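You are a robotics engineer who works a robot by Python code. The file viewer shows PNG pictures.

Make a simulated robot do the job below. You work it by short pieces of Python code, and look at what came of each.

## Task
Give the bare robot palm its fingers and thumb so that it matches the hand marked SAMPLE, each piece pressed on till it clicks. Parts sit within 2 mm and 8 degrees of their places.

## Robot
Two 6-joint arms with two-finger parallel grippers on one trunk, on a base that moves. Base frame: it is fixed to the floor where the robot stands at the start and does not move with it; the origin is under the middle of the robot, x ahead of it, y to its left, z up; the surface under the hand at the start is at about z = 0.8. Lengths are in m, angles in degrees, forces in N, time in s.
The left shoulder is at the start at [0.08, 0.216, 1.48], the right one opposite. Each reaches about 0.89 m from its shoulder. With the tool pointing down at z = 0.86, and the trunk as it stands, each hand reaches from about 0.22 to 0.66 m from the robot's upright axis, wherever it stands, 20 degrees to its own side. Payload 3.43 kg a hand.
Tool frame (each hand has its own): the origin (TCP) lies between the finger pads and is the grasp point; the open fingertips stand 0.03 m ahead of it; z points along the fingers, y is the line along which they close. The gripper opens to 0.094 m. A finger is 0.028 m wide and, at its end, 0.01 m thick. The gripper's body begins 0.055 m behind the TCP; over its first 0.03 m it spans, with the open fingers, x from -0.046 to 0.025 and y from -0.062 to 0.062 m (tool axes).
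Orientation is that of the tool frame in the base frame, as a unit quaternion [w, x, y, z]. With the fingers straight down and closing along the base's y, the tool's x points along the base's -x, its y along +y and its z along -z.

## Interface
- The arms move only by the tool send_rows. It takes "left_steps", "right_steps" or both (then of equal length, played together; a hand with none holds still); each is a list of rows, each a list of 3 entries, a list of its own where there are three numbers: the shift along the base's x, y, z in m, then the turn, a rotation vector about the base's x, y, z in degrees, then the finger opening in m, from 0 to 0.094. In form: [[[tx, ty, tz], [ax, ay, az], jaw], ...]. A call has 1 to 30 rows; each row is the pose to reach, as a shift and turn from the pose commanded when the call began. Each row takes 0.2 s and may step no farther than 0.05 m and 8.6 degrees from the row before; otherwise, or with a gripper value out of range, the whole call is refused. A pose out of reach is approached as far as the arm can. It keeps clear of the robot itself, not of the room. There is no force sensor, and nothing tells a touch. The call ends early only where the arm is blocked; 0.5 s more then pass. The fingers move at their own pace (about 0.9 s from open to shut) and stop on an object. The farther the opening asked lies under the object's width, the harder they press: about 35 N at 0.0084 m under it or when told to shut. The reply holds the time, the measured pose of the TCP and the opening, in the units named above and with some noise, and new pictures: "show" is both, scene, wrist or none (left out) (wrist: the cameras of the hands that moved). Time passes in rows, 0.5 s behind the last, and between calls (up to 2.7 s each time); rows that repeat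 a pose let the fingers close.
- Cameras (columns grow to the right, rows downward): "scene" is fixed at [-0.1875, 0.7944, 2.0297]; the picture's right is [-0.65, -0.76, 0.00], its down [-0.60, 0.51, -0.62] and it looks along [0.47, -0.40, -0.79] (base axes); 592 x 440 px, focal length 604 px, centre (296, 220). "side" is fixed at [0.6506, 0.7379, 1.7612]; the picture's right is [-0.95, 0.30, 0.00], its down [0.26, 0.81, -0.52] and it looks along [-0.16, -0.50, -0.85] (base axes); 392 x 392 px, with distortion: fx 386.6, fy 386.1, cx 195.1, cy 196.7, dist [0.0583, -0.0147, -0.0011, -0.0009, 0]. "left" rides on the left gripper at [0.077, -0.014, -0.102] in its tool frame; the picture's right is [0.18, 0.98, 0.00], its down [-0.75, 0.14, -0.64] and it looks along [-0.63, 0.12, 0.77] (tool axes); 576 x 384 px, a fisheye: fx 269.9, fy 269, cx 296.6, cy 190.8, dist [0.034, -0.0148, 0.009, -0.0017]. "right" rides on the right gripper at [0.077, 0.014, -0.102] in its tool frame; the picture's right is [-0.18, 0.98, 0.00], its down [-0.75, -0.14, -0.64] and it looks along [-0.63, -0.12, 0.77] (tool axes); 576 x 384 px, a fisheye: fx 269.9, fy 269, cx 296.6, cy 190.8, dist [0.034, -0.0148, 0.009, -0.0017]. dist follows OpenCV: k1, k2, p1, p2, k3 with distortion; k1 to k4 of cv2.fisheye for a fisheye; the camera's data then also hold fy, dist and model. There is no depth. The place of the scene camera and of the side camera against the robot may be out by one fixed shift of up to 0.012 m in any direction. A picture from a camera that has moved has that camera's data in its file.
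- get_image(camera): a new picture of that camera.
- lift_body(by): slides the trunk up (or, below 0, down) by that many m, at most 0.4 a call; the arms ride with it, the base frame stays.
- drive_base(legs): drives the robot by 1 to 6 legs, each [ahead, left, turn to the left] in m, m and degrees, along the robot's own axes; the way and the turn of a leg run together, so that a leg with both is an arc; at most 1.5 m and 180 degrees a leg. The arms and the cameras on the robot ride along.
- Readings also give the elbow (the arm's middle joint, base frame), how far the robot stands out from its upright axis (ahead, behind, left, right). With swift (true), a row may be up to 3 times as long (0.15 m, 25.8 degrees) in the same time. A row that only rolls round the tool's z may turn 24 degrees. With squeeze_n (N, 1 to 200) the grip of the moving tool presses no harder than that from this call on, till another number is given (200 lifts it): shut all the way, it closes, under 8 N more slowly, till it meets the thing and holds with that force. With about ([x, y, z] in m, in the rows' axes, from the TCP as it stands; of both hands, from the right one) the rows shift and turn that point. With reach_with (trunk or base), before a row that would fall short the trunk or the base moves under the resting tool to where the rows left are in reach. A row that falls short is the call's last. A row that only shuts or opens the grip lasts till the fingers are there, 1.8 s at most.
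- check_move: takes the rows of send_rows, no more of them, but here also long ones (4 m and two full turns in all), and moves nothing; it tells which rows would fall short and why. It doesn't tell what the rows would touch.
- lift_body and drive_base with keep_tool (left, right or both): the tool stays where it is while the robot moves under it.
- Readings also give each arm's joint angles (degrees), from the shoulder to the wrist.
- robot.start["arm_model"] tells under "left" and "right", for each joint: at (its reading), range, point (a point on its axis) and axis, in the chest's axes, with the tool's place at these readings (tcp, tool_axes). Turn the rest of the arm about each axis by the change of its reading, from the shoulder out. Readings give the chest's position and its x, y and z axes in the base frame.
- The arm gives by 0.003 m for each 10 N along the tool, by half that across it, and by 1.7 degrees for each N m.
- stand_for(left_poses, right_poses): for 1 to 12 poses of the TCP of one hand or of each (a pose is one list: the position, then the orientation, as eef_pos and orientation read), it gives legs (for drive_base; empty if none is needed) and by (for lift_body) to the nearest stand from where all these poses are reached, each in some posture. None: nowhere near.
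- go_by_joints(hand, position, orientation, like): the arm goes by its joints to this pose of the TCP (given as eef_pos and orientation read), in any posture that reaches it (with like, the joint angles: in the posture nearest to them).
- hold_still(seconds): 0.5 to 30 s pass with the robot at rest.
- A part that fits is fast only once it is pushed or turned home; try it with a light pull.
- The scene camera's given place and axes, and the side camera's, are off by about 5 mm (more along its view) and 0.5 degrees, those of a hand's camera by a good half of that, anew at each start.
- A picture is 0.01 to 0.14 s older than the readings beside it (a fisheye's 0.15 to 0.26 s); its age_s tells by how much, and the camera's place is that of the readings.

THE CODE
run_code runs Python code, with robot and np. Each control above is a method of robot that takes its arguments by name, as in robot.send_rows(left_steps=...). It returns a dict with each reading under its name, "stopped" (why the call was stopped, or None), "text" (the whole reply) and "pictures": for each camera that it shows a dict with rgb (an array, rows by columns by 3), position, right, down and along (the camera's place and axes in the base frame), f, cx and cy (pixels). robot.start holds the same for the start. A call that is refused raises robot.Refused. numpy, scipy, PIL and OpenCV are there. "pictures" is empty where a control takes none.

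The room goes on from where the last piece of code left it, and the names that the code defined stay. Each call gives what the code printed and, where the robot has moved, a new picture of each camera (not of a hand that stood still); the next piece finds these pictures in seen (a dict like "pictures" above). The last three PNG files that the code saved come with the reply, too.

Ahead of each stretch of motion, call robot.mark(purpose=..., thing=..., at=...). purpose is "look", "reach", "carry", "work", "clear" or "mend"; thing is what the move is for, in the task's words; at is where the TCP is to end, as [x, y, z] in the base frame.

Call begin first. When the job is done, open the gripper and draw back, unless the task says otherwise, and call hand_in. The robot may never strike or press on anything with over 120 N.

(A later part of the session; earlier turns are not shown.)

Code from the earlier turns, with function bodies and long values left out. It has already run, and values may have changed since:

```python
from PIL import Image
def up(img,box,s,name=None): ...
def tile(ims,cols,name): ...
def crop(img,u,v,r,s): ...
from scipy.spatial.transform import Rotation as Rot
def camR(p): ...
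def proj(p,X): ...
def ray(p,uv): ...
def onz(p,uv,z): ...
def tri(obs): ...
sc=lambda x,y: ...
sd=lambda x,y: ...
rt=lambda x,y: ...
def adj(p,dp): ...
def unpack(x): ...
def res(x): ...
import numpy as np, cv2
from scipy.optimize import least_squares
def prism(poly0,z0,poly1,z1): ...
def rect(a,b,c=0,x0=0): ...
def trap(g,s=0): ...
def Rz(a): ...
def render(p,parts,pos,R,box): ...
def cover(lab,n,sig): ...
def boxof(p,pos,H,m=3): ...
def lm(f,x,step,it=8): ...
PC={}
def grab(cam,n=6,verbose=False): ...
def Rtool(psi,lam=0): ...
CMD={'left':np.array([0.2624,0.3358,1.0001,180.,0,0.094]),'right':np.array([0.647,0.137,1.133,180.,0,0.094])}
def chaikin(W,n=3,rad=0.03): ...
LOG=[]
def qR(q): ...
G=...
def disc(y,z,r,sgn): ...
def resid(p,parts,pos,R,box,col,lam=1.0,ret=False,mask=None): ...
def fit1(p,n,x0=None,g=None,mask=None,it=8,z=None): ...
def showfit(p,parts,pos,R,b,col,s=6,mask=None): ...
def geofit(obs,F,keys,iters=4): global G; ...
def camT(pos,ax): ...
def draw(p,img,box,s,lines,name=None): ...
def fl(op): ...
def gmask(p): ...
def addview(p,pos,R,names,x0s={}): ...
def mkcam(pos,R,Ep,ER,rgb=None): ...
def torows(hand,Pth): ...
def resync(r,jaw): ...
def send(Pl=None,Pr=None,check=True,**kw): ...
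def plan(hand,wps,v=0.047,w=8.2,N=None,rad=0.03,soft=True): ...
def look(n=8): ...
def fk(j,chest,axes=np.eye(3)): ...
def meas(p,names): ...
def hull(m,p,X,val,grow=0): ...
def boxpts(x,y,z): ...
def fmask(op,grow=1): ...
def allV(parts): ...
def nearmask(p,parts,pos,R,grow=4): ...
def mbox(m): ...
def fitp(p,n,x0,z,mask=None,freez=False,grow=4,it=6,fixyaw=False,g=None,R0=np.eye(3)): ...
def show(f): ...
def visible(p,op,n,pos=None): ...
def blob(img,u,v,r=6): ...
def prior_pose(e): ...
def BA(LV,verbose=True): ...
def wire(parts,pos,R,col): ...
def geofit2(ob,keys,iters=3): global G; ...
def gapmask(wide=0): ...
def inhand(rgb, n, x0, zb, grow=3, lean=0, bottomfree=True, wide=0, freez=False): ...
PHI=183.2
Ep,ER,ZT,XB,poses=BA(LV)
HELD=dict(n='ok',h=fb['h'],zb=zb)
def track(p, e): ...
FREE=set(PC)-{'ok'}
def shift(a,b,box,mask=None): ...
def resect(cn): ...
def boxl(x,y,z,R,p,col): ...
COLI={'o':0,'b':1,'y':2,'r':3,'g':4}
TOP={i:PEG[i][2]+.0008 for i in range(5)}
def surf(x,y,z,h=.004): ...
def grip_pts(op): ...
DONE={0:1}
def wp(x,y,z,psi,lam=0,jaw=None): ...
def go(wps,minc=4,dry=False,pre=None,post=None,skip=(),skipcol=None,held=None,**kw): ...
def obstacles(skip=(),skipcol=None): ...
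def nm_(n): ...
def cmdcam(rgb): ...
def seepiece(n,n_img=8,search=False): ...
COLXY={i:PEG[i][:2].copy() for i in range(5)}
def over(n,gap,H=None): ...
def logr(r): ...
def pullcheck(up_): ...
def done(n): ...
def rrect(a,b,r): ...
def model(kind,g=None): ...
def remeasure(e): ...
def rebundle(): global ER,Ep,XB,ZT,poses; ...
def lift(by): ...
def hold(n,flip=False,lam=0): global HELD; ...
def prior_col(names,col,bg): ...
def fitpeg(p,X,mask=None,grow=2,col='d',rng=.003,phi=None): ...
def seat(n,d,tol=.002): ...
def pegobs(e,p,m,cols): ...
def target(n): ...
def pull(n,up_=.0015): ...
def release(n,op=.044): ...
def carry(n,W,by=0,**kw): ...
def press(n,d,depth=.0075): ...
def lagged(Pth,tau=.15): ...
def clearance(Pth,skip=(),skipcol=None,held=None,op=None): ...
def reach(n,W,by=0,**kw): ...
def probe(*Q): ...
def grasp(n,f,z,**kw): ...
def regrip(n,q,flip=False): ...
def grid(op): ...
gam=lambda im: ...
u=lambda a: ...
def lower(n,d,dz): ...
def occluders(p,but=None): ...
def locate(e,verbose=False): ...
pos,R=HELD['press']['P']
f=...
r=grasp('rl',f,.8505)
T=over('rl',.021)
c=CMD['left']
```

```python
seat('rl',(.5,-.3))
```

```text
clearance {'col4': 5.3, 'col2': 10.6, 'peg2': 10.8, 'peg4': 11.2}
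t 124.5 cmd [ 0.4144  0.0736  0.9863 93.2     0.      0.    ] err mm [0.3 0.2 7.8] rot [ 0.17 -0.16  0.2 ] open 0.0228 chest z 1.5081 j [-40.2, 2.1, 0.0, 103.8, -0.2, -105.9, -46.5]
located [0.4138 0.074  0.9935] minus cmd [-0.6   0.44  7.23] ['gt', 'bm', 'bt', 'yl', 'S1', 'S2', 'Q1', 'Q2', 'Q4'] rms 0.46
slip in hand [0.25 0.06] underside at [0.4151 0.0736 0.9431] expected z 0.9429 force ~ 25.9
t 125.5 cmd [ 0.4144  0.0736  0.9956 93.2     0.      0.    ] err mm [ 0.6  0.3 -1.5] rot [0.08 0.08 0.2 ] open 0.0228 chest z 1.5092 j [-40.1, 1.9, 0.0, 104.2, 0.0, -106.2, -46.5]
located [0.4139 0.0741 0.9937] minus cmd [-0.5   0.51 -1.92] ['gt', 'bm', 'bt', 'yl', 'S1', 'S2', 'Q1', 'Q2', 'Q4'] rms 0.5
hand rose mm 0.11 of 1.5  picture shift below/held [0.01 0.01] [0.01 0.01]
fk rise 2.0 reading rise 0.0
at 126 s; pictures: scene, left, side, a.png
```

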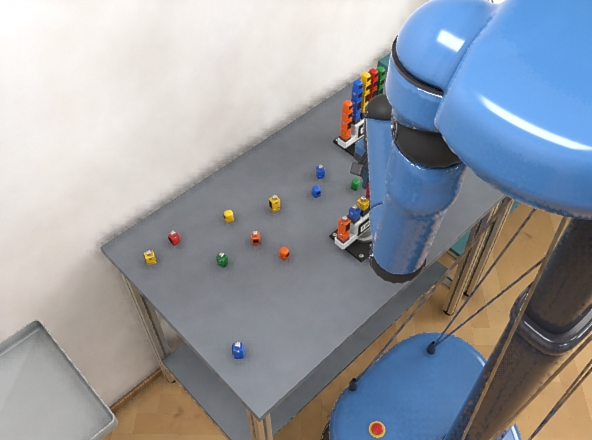

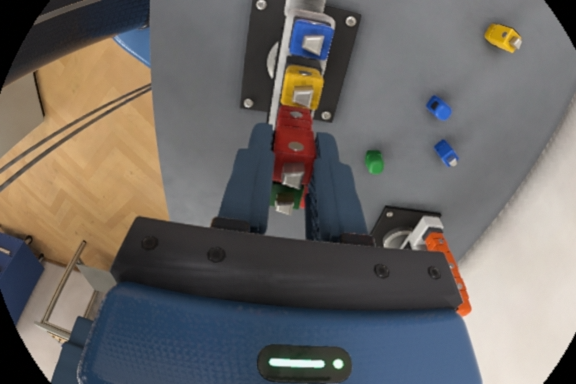

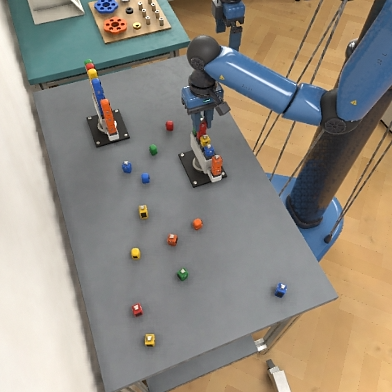

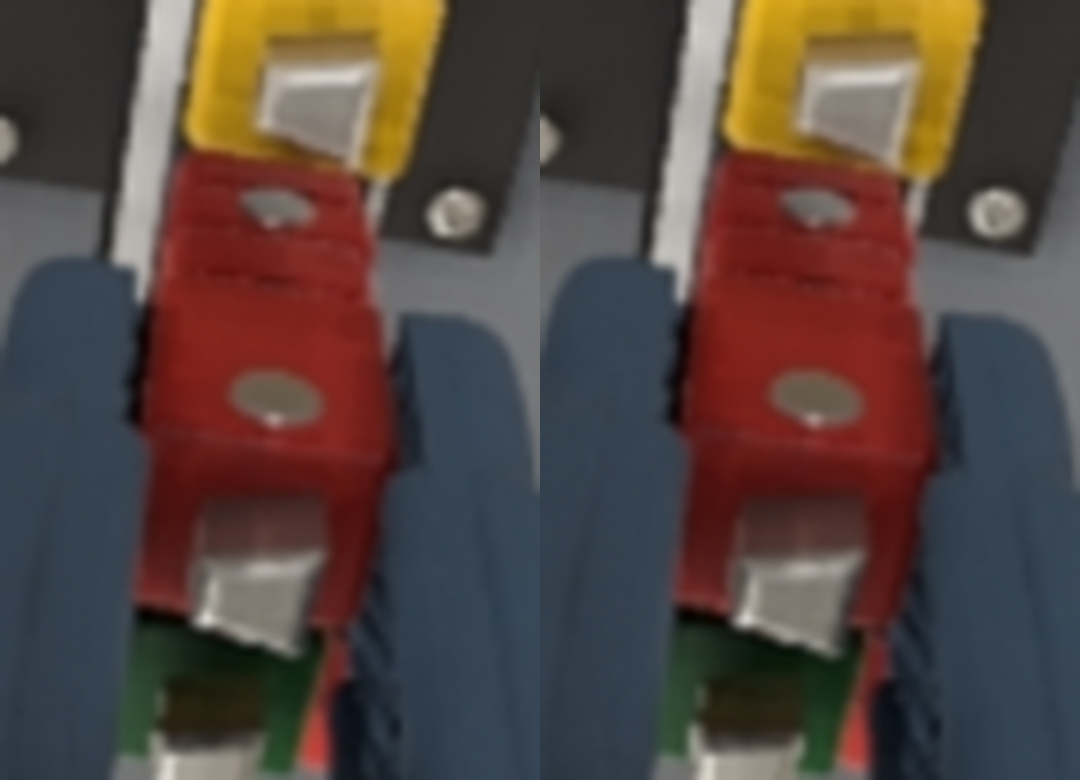

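```python
done('rl');release('rl');c=CMD['left']
f=reach('yl',[wp(c[0]-.002,c[1]+.042,1.012,93.2),wp(.47,.14,1.01,104),wp(.60,.195,.94,160),wp(*PC['yl'][:2],.897,171.3)],rad=.02)
```

```text
column 3 top 0.9927 [('rk', False, array([0.4154, 0.0727])), ('rl', False, array([0.4151, 0.0736]))]
t 126.4 cmd [ 0.4144  0.0736  0.9936 93.2     0.      0.044 ] err mm [ 0.1 -0.6 -1.3] rot [0.  0.  0.2] open 0.044 chest z 1.5093 j [-40.1, 2.0, 0.0, 103.9, 0.0, -105.9, -46.5]
rows 14 clearance {'col3': 5.1, 'col4': 11.1, 'peg3': 13.8, 'peg2': 19.1}
t 129.5 cmd [  0.6256   0.2018   0.897  171.3      0.       0.044 ] err mm [ 1.2 -0.2  0.2] rot [-0.1   0.24 -0.02] open 0.044 chest z 1.5079 j [-12.1, 27.6, 0.0, 50.5, 0.2, -78.3, 3.5]
yl seen at [ 0.6251  0.2018 80.6214] map [ 0.6256  0.2018 80.835 ] rms 10.1
at 130 s; pictures: scene, left, side, a.png
```

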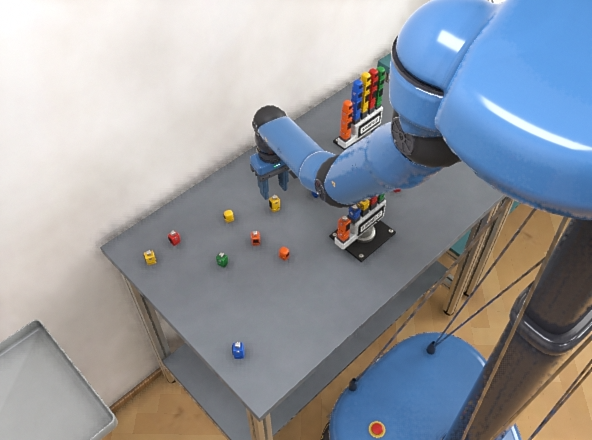

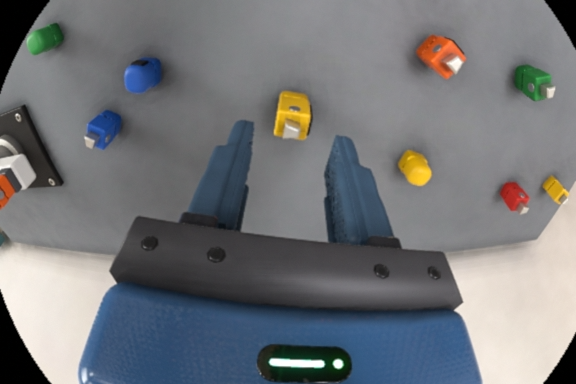

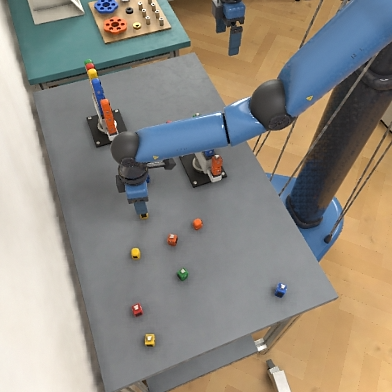

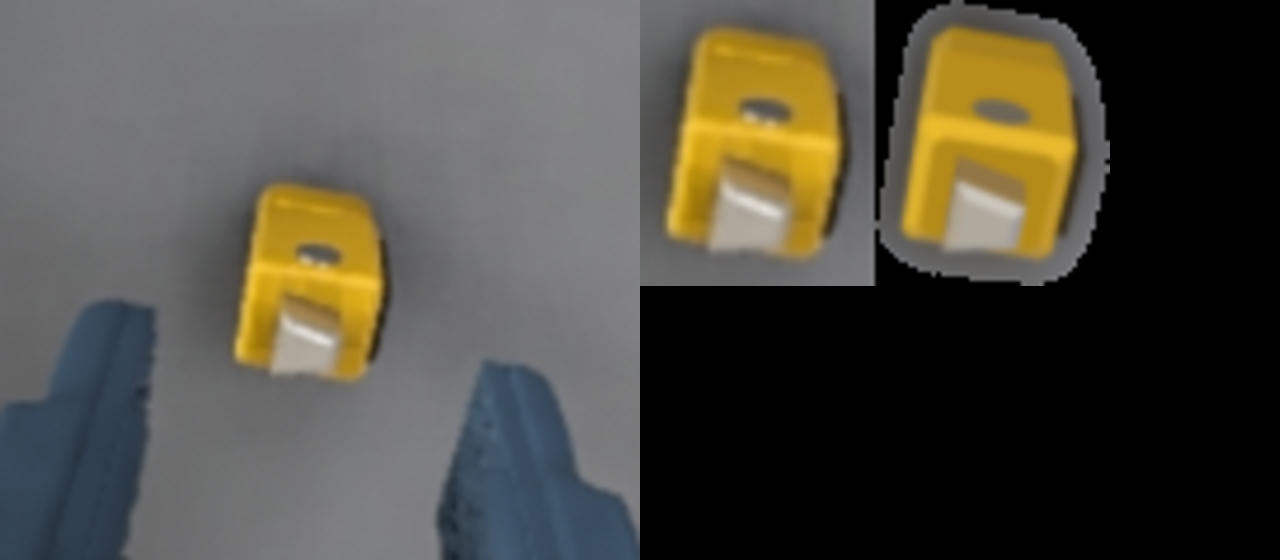

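```python
def target(n):
    look(10);e=LOG[-1];H=HELD;c=CMD['left'];i=COLI[n[0]];rgb=e['img']['rgb'];R=Rtool(c[3],c[4]);wide=0 if n[1]=='k' else 1
    cam=mkcam(np.zeros(3),Rtool(180,H['lam']),Ep,ER,rgb)
    f=fitp(cam,n,H['x0'],-H['zb'],gapmask(wide),grow=0,fixyaw=True);print('slip in hand mm',np.round((f['x']-H['x0'])[:2]*1000,2),'opening',e['op'])
    pos,R=locate(e,verbose=True);p=mkcam(pos,R,Ep,ER,rgb)
    sock=pos+R@H['h'];m=gapmask(wide);hull(m,p,allV(model(n[1]))@Rz(np.radians(PHI)).T+sock,0,2);m0=m.copy()
    for k in range(5):
        if k!=i and (COLXY[k]-COLXY[i])@(p['position'][:2]-COLXY[i])>0 and abs(k-i)<=2:
            full=DONE.get(k,0)==4
            hull(m,p,boxpts([-.011,.0125],[-.010,.010],[-.06,0])@Rz(np.radians(PHI)).T+np.r_[COLXY[k],TOP[k]-(0 if full else G['hp'])],0,1)
            if not full:hull(m,p,boxpts([-.005,.005],[-.0055,.0055],[-.01,0])@Rz(np.radians(PHI)).T+np.r_[COLXY[k],TOP[k]],0,1)
    ims=[];out={'map':np.round((COLXY[i]-sock[:2])*1000,2)}
    below=n[0]+'klmt'['klmt'.index(n[1])-1];z=TOP[i]-G['hp']-G['H'+below[1]]
    if (nearmask(p,model(below[1]),np.r_[COLXY[i],z],Rz(np.radians(PHI)),0)*m).sum()>300:
        q=fitp(p,below,np.r_[COLXY[i],PHI],z,m,grow=0,fixyaw=True);ims.append(show(q));out['body']=np.round((q['x'][:2]-sock[:2])*1000,2)
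    pm=nearmask(p,[t for t in model('d') if t[0]=='pgc'],np.r_[COLXY[i],TOP[i]-G['hp']-G['Hd']],Rz(np.radians(PHI)),0)
    if (pm*m).sum()>.2*pm.sum():
        q=fitpeg(p,np.r_[COLXY[i],TOP[i]],m,col=n[0],rng=.002);ims.append(show(q));out['peg']=np.round((q['top'][:2]-sock[:2])*1000,2)
    for k,v in pegobs(e,p,m0,[k for k in range(5) if k!=i]).items(): out['nb%d'%k]=np.round(v+out['map'],2)
    print('needed shift mm',{k:v.tolist() for k,v in out.items()},'gap',round(sock[2]-TOP[i],4))
    im=draw(p,rgb,(255,70,335,200),6,[(V[fc+[fc[0]]]@Rz(np.radians(PHI)).T+np.r_[sock[:2],TOP[i]-G['hp']-G['Hd']],(0,255,0)) for nm,V,Fc in model('d') if nm in('pgc','body') for fc in Fc[-1:]])
    o=Image.new('RGB',(950,780));o.paste(im,(0,0))
    for k,t in enumerate(ims):o.paste(t,(480,k*310))
    o.save('b.png');return out
r=grasp('yl',f,.8505,flip=True);assert not r['stopped'];hold('yl',flip=True)
T=over('yl',.022);c=CMD['left']
out=carry('yl',[wp(c[0]-.006,c[1]-.002,.91,178),wp(.51,.15,1.01,245),wp(.44,.118,1.032,273.2),T],rad=.03)
```

```text
rows 5 clearance {'om': 62.6, 'yt': 70.7, 'bt': 72.5, 'bm': 112.9}
t 131.8 cmd [  0.6252   0.2025   0.8505 170.6214   0.       0.    ] err mm [ 0.9 -0.1  0.6] rot [-0.21  0.25  0.2 ] open 0.0228 chest z 1.5068 j [-12.1, 34.0, 0.0, 30.1, 0.2, -64.2, 2.9]
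located [0.6257 0.2018 0.8506] minus cmd [ 0.53 -0.71  0.05] ['rm', 'bm', 'bt', 'om', 'yt'] rms 0.83
zb cmd/located 0.0503 0.0507 in hand [  0.3265  -1.021  -50.5273] free z [ -0.1499  -1.0883 -49.7612] inner [  0.3407  -1.0484 -50.5273] rms 13.0 opening 0.0228
rows 17 clearance {'col3': 8.8, 'peg3': 12.3, 'peg2': 22.0, 'peg1': 29.6}
t 135.3 cmd [  0.4125   0.1021   1.0295 273.2      0.       0.    ] err mm [ 0.4 -0.6 -0.2] rot [-0.24 -0.25 -0.36] open 0.0228 chest z 1.5068 j [-36.7, 0.2, 0.0, 112.7, 0.0, -112.5, 129.7]
slip in hand mm [-0.51  0.08] opening 0.0228
located [0.4137 0.1014 1.0305] minus cmd [ 1.27 -0.63  1.06] ['bt', 'om', 'yt', 'S1', 'S2', 'Q3', 'Q4'] rms 0.51
needed shift mm {'map': [-1.56, 0.67], 'peg': [-5.38, 2.36], 'nb3': [-1.57, 0.74], 'nb4': [-1.45, 0.73]} gap 0.0231
at 135 s; pictures: scene, left, side, a.png, b.png
```

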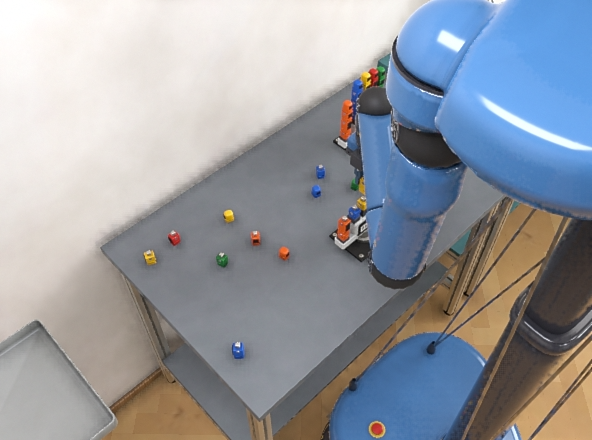

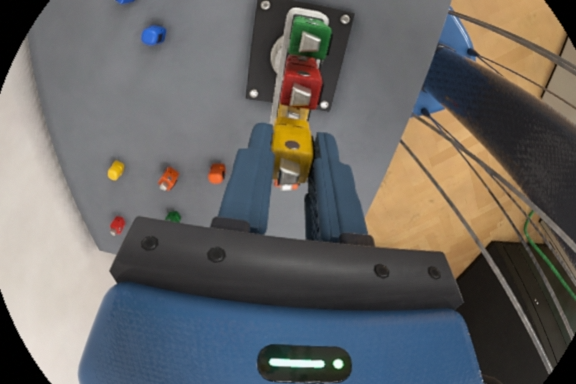

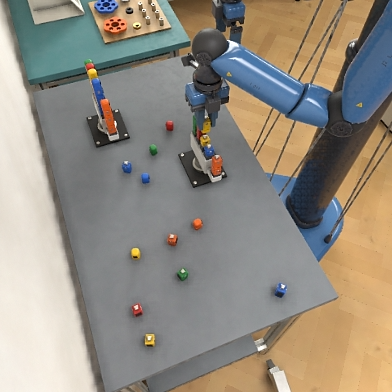

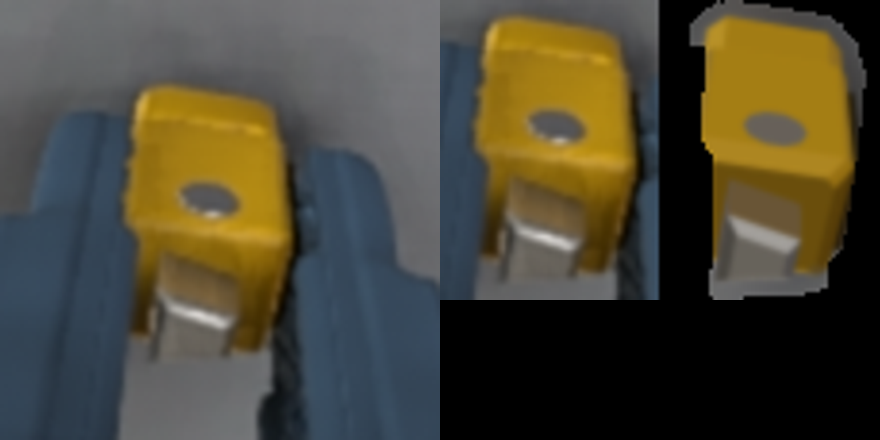

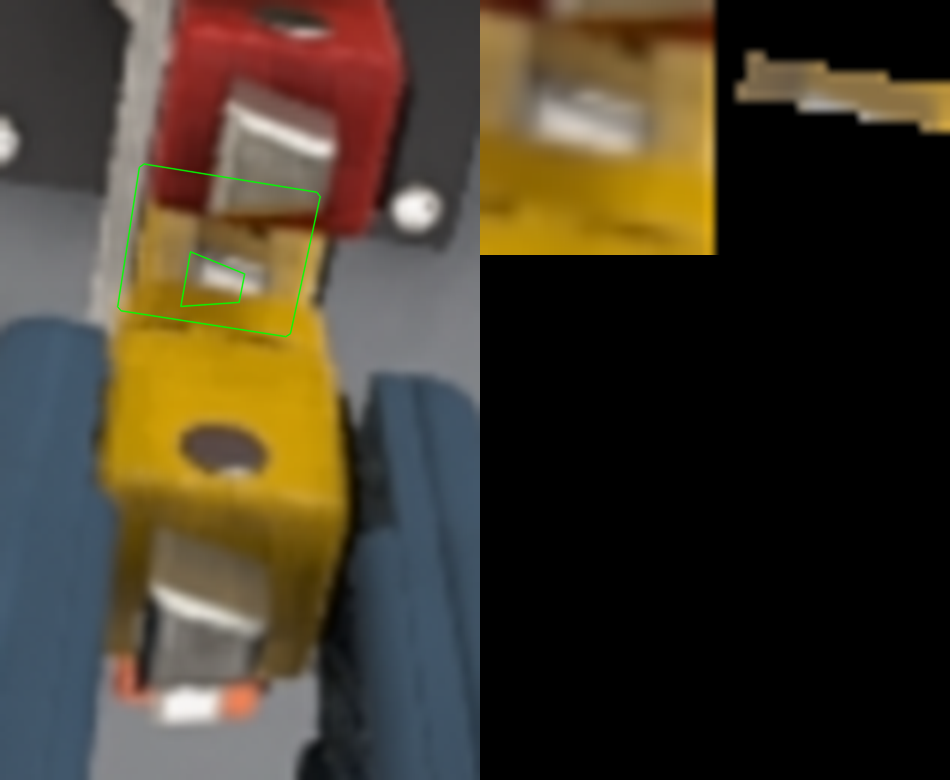

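```python
out=lower('yl',(-1.2,.7),.012)
```

```text
t 136.0 cmd [  0.4113   0.1028   1.0175 273.2      0.       0.    ] err mm [ 0.5 -0.7 -1.3] rot [-0.16 -0.17 -0.36] open 0.0228 chest z 1.5068 j [-36.8, -0.6, 0.0, 111.2, 0.0, -110.2, 129.7]
slip in hand mm [-0.55  0.08] opening 0.0228
located [0.4111 0.1013 1.0175] minus cmd [-0.13 -1.43  0.02] ['rm', 'bt', 'om', 'yt', 'S1', 'S2', 'Q0', 'Q3', 'Q4'] rms 0.55
needed shift mm {'map': [1.21, 0.76], 'nb0': [0.88, 0.74], 'nb3': [1.27, 0.79], 'nb4': [1.25, 0.81]} gap 0.01
at 136 s; pictures: scene, left, side, b.png
```

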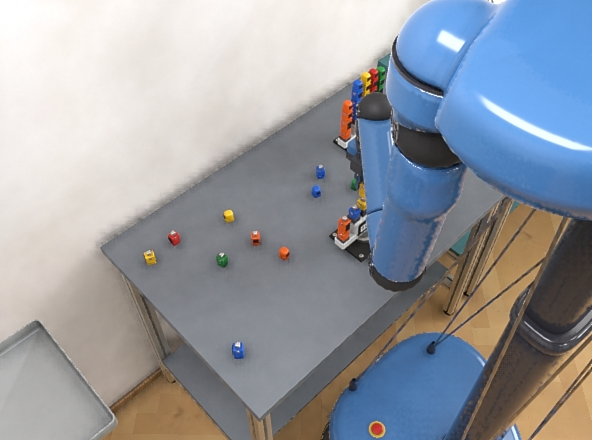

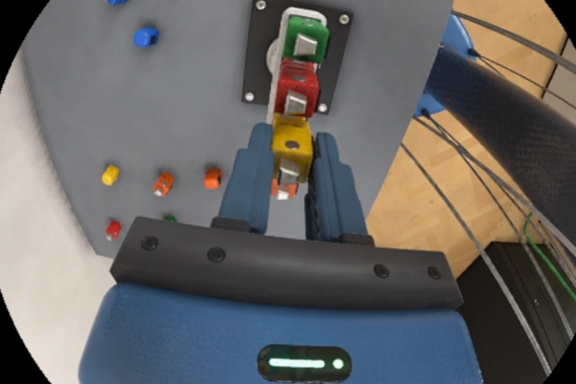

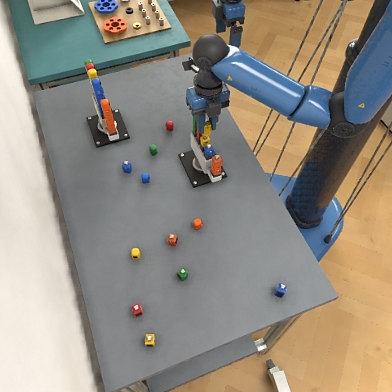

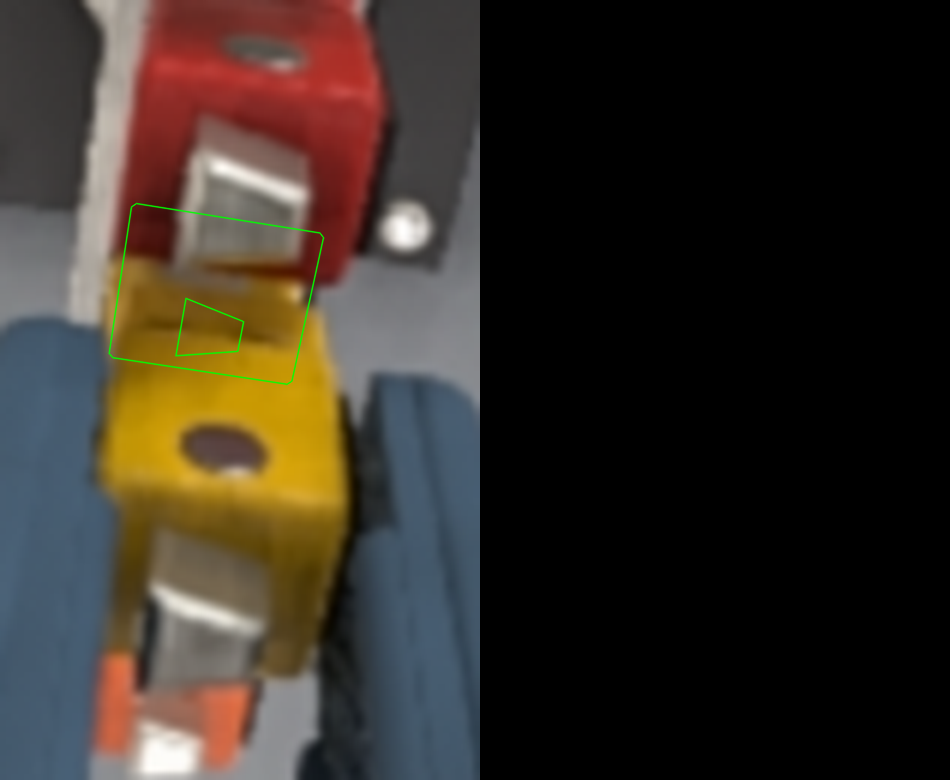

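```python
seat('yl',(1.15,.8))
```

```text
clearance {'col3': 5.7, 'peg3': 10.6, 'peg1': 14.3, 'col1': 20.8}
t 137.2 cmd [  0.4124   0.1036   0.9904 273.2      0.       0.    ] err mm [-0.8 -0.4  8.6] rot [-0.32 -0.33  0.12] open 0.0228 chest z 1.507 j [-36.3, -1.0, 0.0, 108.0, 0.1, -106.7, 129.7]
located [0.4124 0.1025 0.9987] minus cmd [ 0.03 -1.04  8.3 ] ['rm', 'bt', 'om', 'yt', 'S1', 'S2', 'Q0', 'Q4'] rms 0.56
slip in hand [-0.63  0.1 ] underside at [0.4135 0.1027 0.9481] expected z 0.9474 force ~ 27.6
t 138.3 cmd [  0.4124   0.1036   1.0002 273.2      0.       0.    ] err mm [-0.6 -0.3 -1.2] rot [-0.4  -0.09  0.04] open 0.0228 chest z 1.5068 j [-36.4, -1.3, 0.0, 108.6, 0.3, -107.0, 129.8]
located [0.4125 0.1025 0.9988] minus cmd [ 0.14 -1.06 -1.4 ] ['rm', 'bt', 'om', 'yt', 'S1', 'S2', 'Q0', 'Q4'] rms 0.59
hand rose mm 0.09 of 1.5  picture shift below/held [0.01 0.  ] [0.01 0.01]
fk rise 1.3 reading rise 0.0
at 138 s; pictures: scene, left, side, a.png
```

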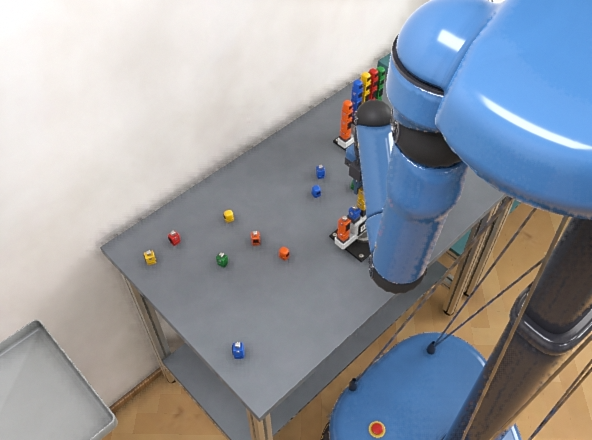

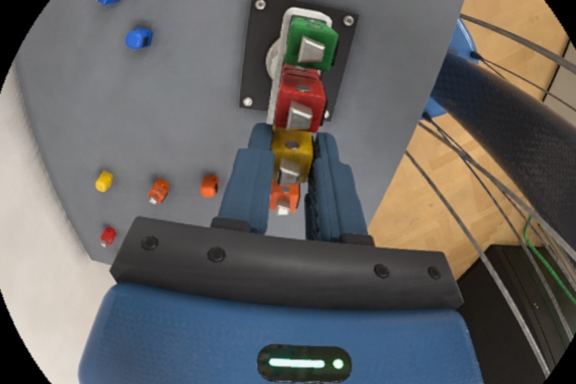

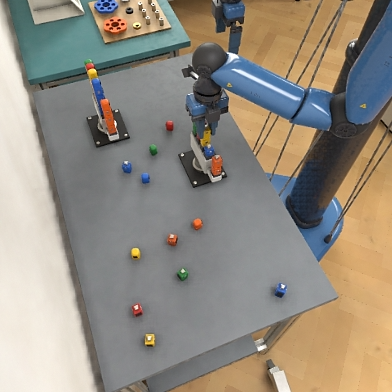

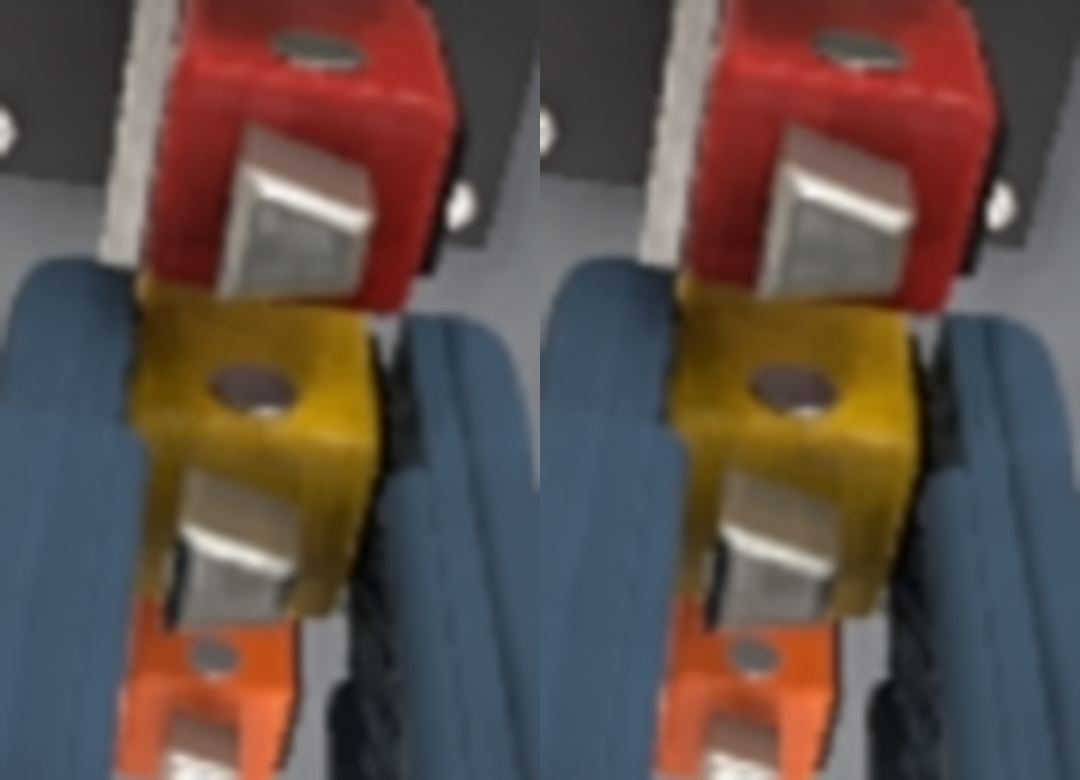

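```python
done('yl');release('yl');c=CMD['left']
f=reach('bl',[wp(c[0]-.003,c[1]+.05,1.012,273.2),wp(.39,.33,.98,215),wp(.36,.50,.925,152),wp(*PC['bl'][:2],.897,142.5)],rad=.02)
```

```text
column 2 top 0.9977 [('yk', True, array([0.4139, 0.1025])), ('yl', True, array([0.4135, 0.1027]))]
t 139.2 cmd [  0.4124   0.1036   0.9982 273.2      0.       0.044 ] err mm [ 1.3  1.5 -1.2] rot [-0.07 -0.41  0.12] open 0.0436 chest z 1.5082 j [-36.5, -1.2, 0.0, 108.4, -0.2, -106.8, 129.8]
rows 20 clearance {'col2': 8.3, 'col3': 11.4, 'peg2': 15.8, 'peg3': 20.1}
t 143.5 cmd [  0.3547   0.5221   0.897  142.5      0.       0.044 ] err mm [0.7 0.8 1. ] rot [-0.25  0.33 -0.06] open 0.0436 chest z 1.5082 j [44.1, -7.2, 0.0, 96.5, -0.1, -89.7, -81.6]
bl seen at [ 0.3533  0.523  51.9754] map [ 0.3547  0.5221 52.5466] rms 7.5
at 144 s; pictures: scene, left, side, a.png
```

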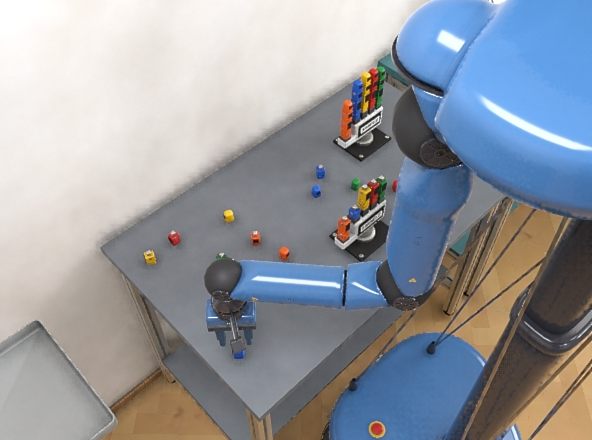

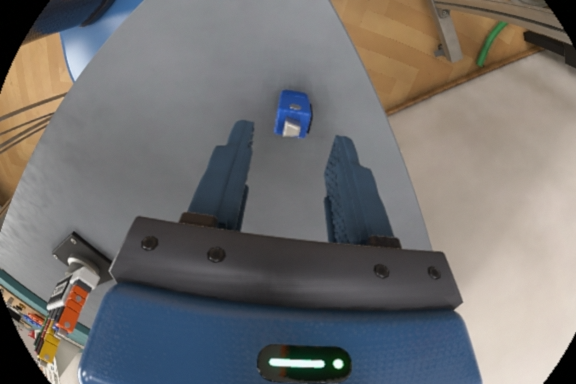

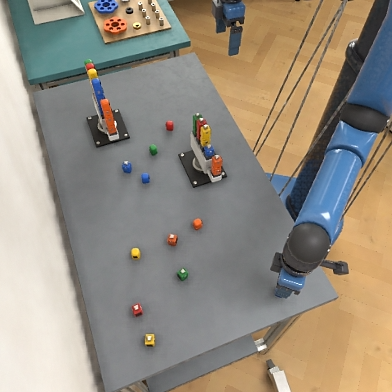

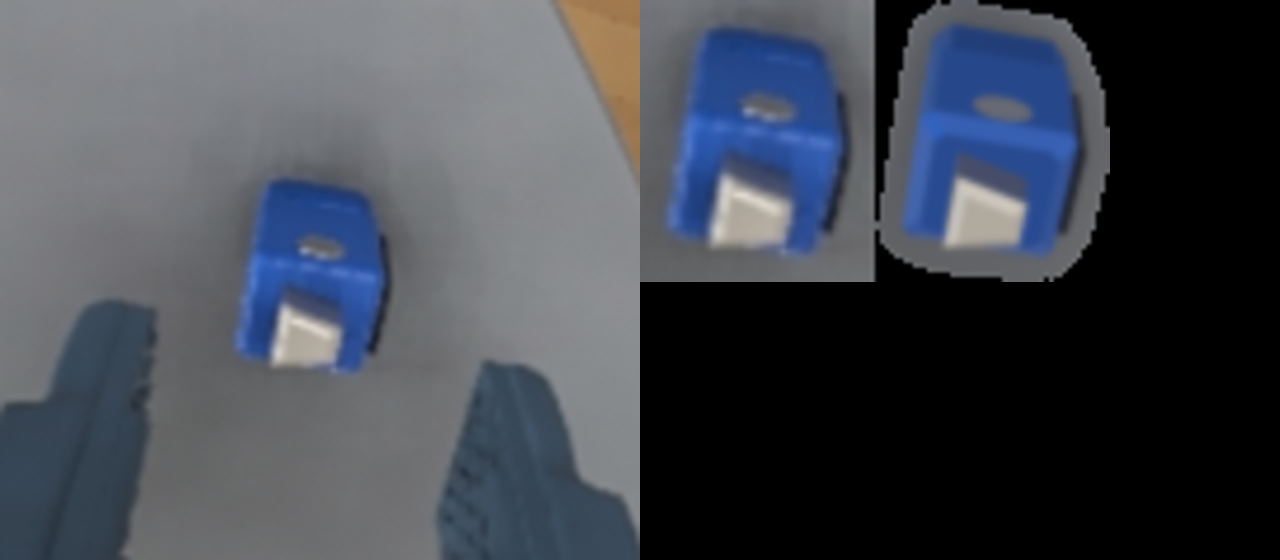

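```python
def carry(n,W,by=0,down=.011,**kw):
    T=np.array(W[-1],float);T2=T-[0,0,down,0,0,0]
    robot.mark(purpose='carry',thing=nm_(n),at=[float(x) for x in T2[:3]])
    if by:lift(by)
    r=go(W,held=HELD,post=[T-[0,0,down*.8,0,0,0],T2,T2],soft=False,**kw)
    if not r['stopped']: return target(n)
r=grasp('bl',f,.8505,flip=True);assert not r['stopped'];hold('bl',flip=True)
T=over('bl',.024);T[1]+=.001;c=CMD['left']
out=carry('bl',[wp(c[0]+.004,c[1]-.008,.91,149),wp(.40,.30,1.01,230),wp(.409,.18,1.026,273.2),T],rad=.03)
```

```text
rows 5 clearance {}
t 145.7 cmd [  0.3537   0.5236   0.8505 141.9754   0.       0.    ] err mm [1.3 0.7 0.8] rot [-0.21  0.44  0.1 ] open 0.0228 chest z 1.5082 j [44.5, -5.8, 0.0, 86.6, -0.2, -81.2, -82.4]
located [0.3543 0.5242 0.8516] minus cmd [0.61 0.61 1.07] [] rms 0.0
zb cmd/located 0.0503 0.0517 in hand [  1.6036  -0.9708 -50.6961] free z [  1.6036  -0.9708 -50.6961] inner [  1.6521  -1.0415 -50.6961] rms 9.7 opening 0.0228
rows 22 clearance {'col2': 4.3, 'peg2': 10.1, 'peg1': 13.0, 'col1': 23.0}
t 150.2 cmd [  0.4109   0.1307   1.0136 273.2      0.       0.    ] err mm [ 0.4  1.2 -0.2] rot [-0.16 -0.   -0.12] open 0.0228 chest z 1.5067 j [-32.7, -3.0, 0.0, 113.2, 0.1, -110.1, 125.8]
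slip in hand mm [-0.45  0.07] opening 0.0228
located [0.4118 0.1297 1.0138] minus cmd [ 0.87 -0.93  0.24] ['ot', 'rm', 'om', 'yt', 'S1', 'Q3'] rms 0.7
needed shift mm {'map': [-0.9, -0.14], 'nb3': [-0.89, -0.07]} gap 0.0132
at 150 s; pictures: scene, left, side, a.png, b.png
```

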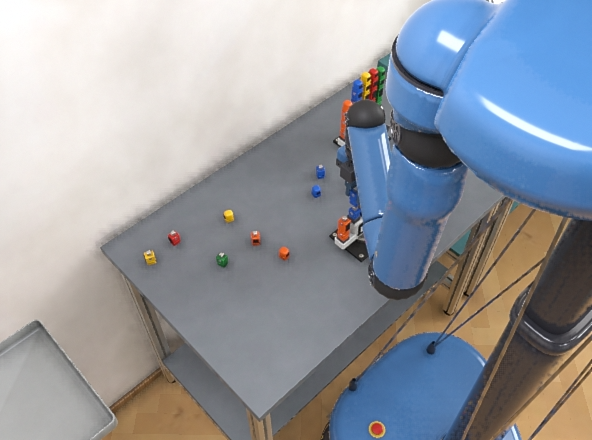

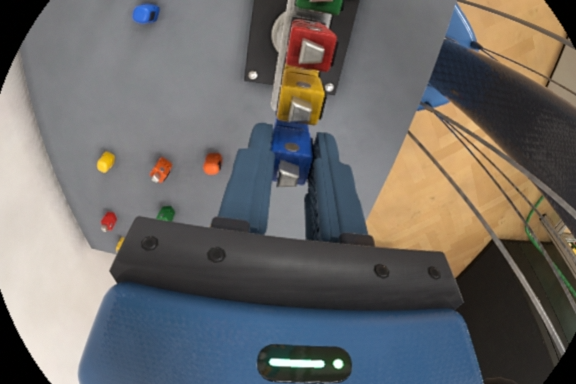

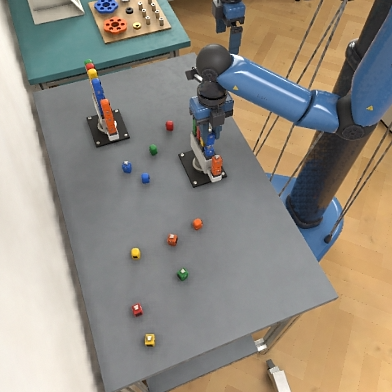

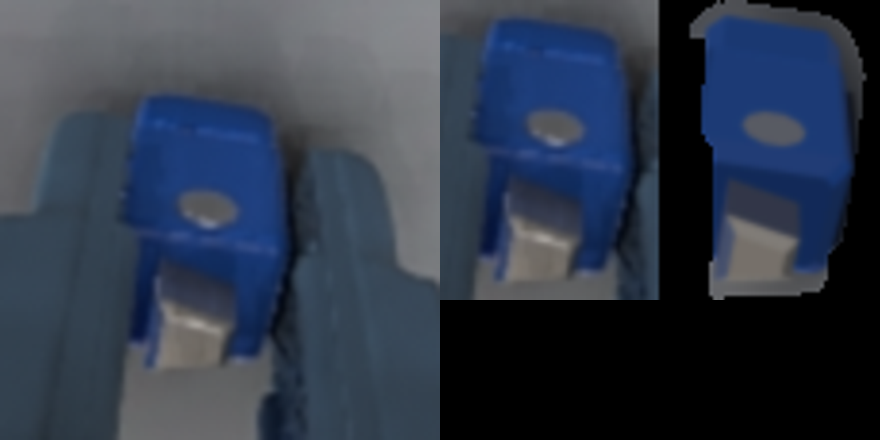

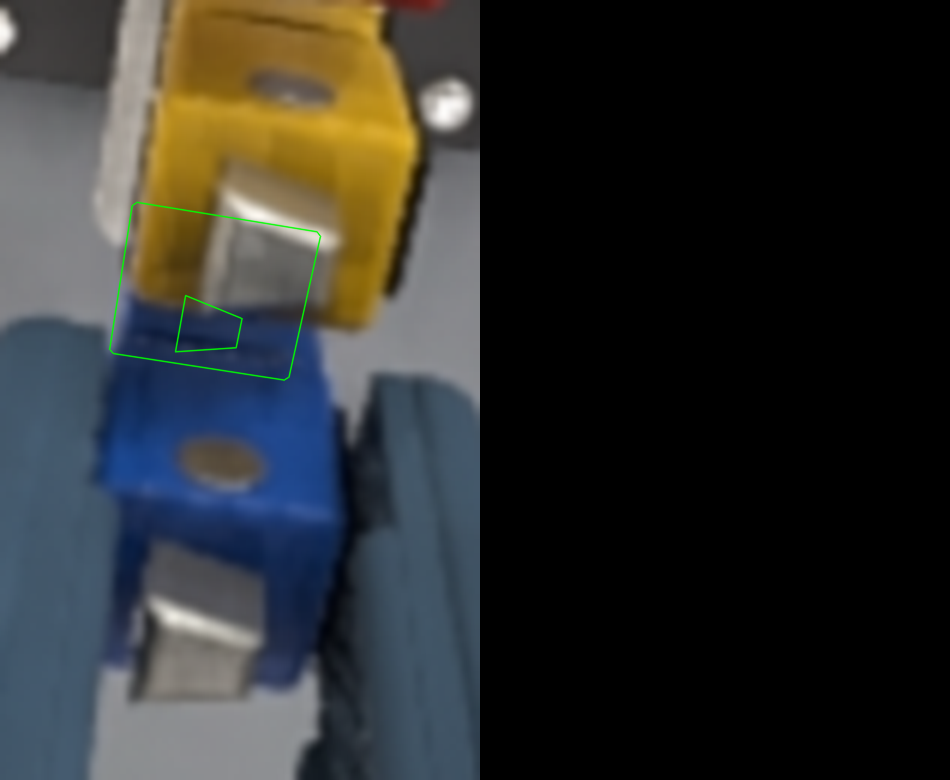

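```python
seat('bl',(-1.0,.25))
```

```text
clearance {'col2': 4.3, 'peg2': 10.0, 'col0': 22.1, 'peg0': 22.2}
t 151.6 cmd [  0.4099   0.1309   0.9833 273.2      0.       0.    ] err mm [0.9 0.1 8.2] rot [-0.32 -0.33 -0.2 ] open 0.0228 chest z 1.507 j [-32.7, -3.9, 0.0, 109.8, 0.1, -105.4, 125.7]
located [0.4108 0.13   0.9904] minus cmd [ 0.95 -0.94  7.13] ['ot', 'rm', 'bt', 'om', 'yt', 'S1', 'Q3'] rms 0.48
slip in hand [-0.15  0.29] underside at [0.412  0.1314 0.9397] expected z 0.9403 force ~ 23.0
t 152.6 cmd [  0.4099   0.1309   0.9917 273.2      0.       0.    ] err mm [ 1.2  0.1 -0.2] rot [-0.32 -0.17 -0.2 ] open 0.0228 chest z 1.5091 j [-32.8, -4.1, 0.0, 110.2, 0.1, -105.7, 125.9]
located [0.4109 0.1298 0.9909] minus cmd [ 1.   -1.09 -0.76] ['ot', 'rm', 'bt', 'om', 'yt', 'S1', 'Q3'] rms 0.56
hand rose mm 0.5 of 1.5  picture shift below/held [-0.04  0.1 ] [0.01 0.01]
fk rise 3.2 reading rise 0.0
at 153 s; pictures: scene, left, side, a.png
```

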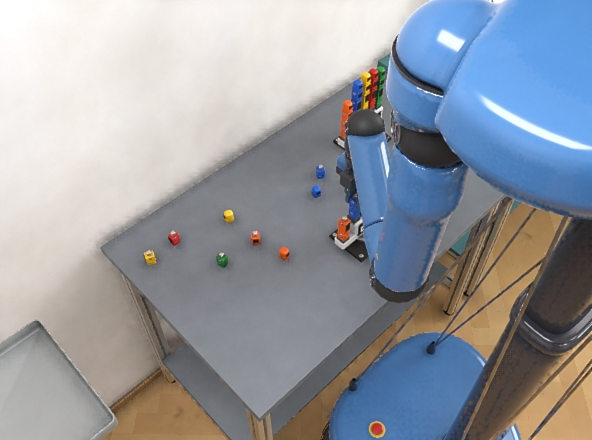

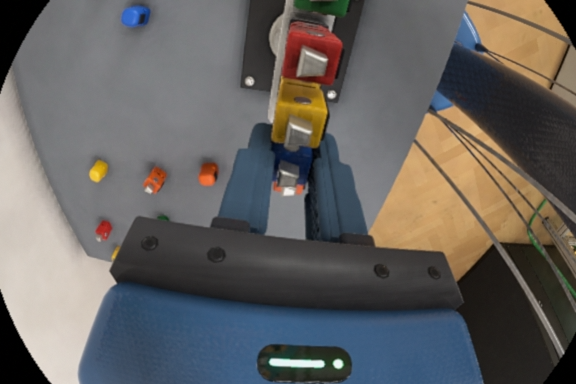

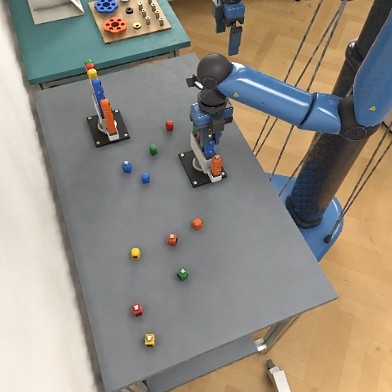

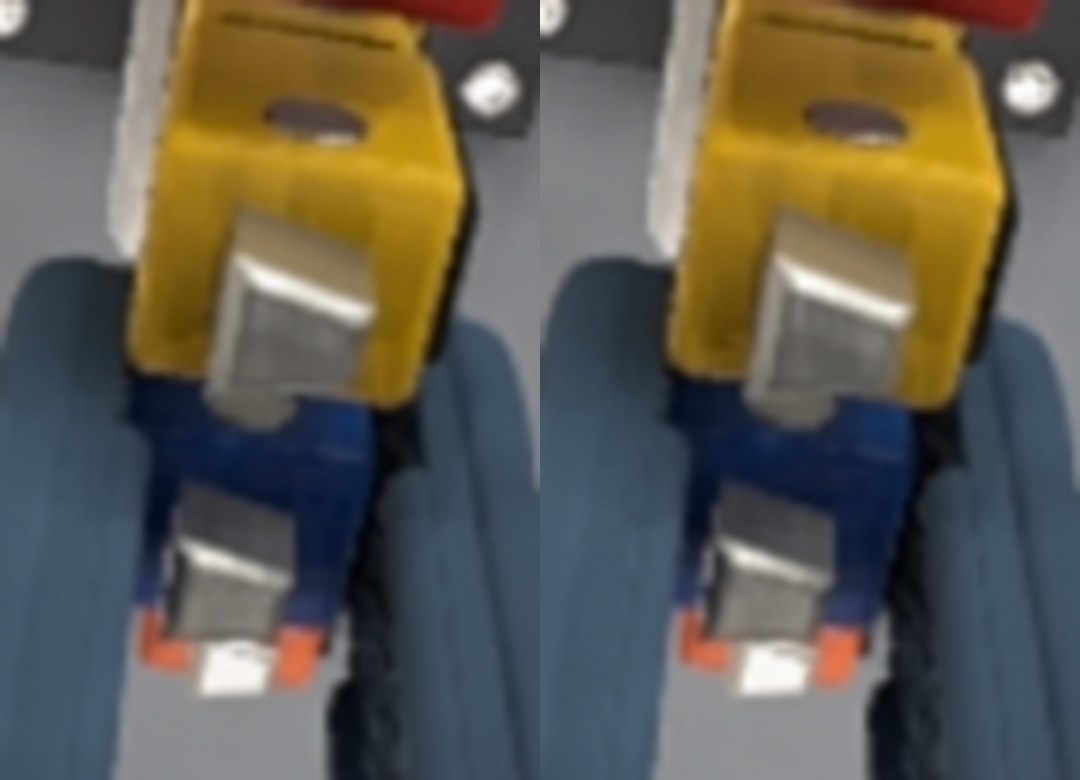

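```python
HELD['seat'][2]=.9402
done('bl');release('bl');c=CMD['left']
f=reach('om',[wp(c[0]-.002,c[1]+.045,1.005,273.2),wp(.46,.235,.985,262),wp(.555,.297,.915,241),wp(*PC['om'][:2],.885,237)],rad=.02)
```

```text
column 1 top 0.9898 [('bk', False, array([0.4114, 0.1319])), ('bl', True, array([0.412 , 0.1314]))]
t 153.6 cmd [  0.4099   0.1309   0.9897 273.2      0.       0.044 ] err mm [-0.3  1.7 -1.2] rot [-0.24 -0.25 -0.2 ] open 0.0438 chest z 1.5092 j [-32.8, -4.2, 0.0, 110.0, 0.1, -105.5, 125.9]
rows 10 clearance {'col1': 7.6, 'col2': 9.6, 'peg1': 15.1, 'peg0': 16.8}
t 155.9 cmd [  0.5723   0.306    0.885  237.       0.       0.044 ] err mm [0.9 0.  0.3] rot [ 0.05 -0.1  -0.13] open 0.0438 chest z 1.5075 j [-0.4, 14.4, 0.0, 68.4, -0.1, -82.8, 57.3]
om seen at [  0.573    0.3062 146.4824] map [  0.5723   0.306  147.3066] rms 8.3
at 156 s; pictures: scene, left, side, a.png
```

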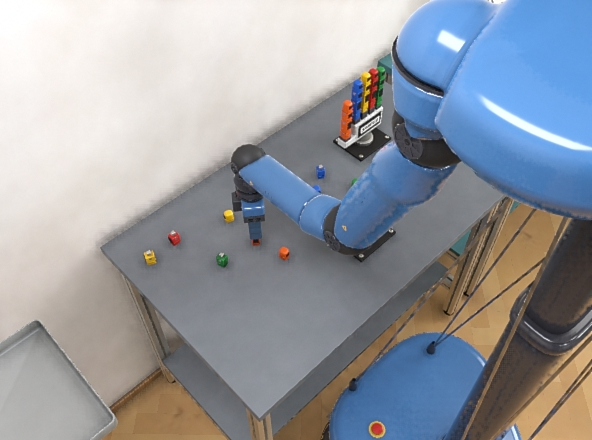

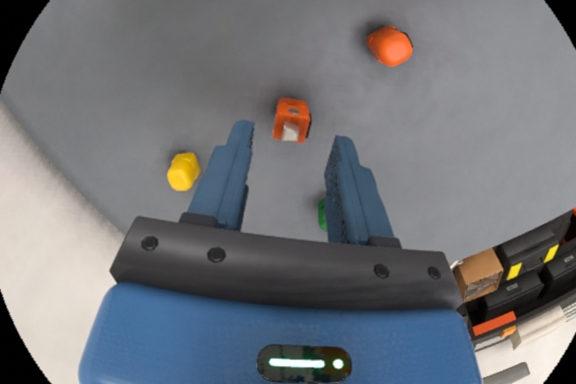

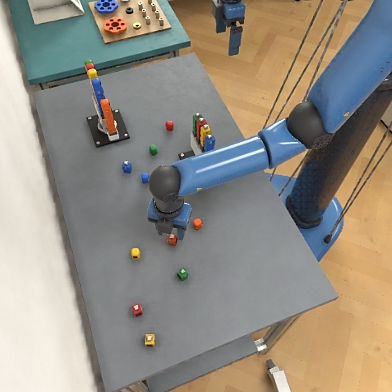

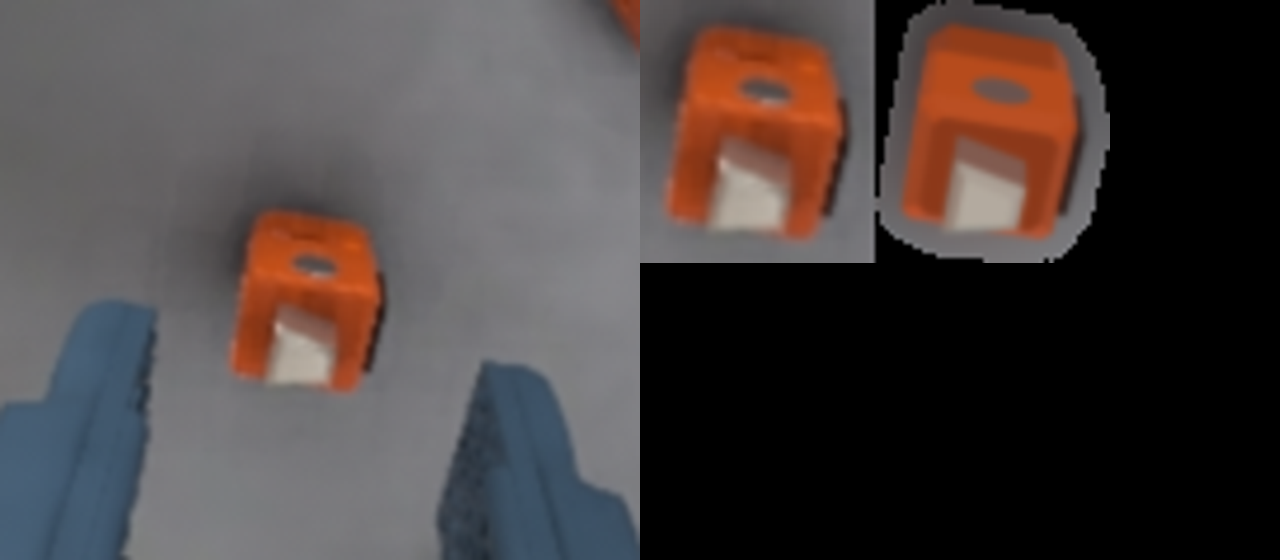

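```python
r=grasp('om',f,.840,flip=True);assert not r['stopped'];hold('om',flip=True)
T=over('om',.027);T[1]+=.001;T[0]-=.0005;c=CMD['left']
out=carry('om',[wp(c[0]-.006,c[1]-.004,.905,241),wp(.46,.215,1.01,268),T],rad=.04)
```

```text
rows 5 clearance {'ot': 39.0, 'yt': 50.8, 'gm': 57.0, 'col0': 105.1}
t 157.9 cmd [  0.5724   0.3065   0.84   236.4824   0.       0.    ] err mm [2.  0.3 0.3] rot [ 0.05 -0.1  -0.02] open 0.023 chest z 1.5075 j [-0.2, 17.6, 0.0, 55.3, -0.1, -72.8, 56.7]
located [0.5745 0.3062 0.8405] minus cmd [ 2.03 -0.38  0.46] ['ot'] rms 0.43
zb cmd/located 0.0398 0.0406 in hand [ -0.6343  -0.891  -40.0138] free z [ -0.6149  -0.885  -40.0432] inner [ -0.6343  -0.891  -40.0138] rms 10.4 opening 0.023
rows 12 clearance {'peg0': 16.0, 'col1': 18.2, 'peg1': 22.7, 'col0': 26.0}
t 160.7 cmd [  0.4021   0.173    1.0055 273.2      0.       0.    ] err mm [ 0.3 -0.1  0.1] rot [-0.15 -0.33 -0.2 ] open 0.0232 chest z 1.5075 j [-26.8, -8.0, 0.0, 116.7, 0.0, -108.5, 120.0]
slip in hand mm [-0.01  0.02] opening 0.0232
located [0.403  0.1726 1.006 ] minus cmd [ 0.96 -0.43  0.43] ['ot', 'gm', 'rm', 'yt', 'S1', 'Q1', 'Q2'] rms 0.42
needed shift mm {'map': [-0.57, -0.53], 'body': [-0.67, -0.44], 'nb1': [-0.6, -0.59], 'nb2': [-0.56, -0.5]} gap 0.0164
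at 161 s; pictures: scene, left, side, a.png, b.png
```

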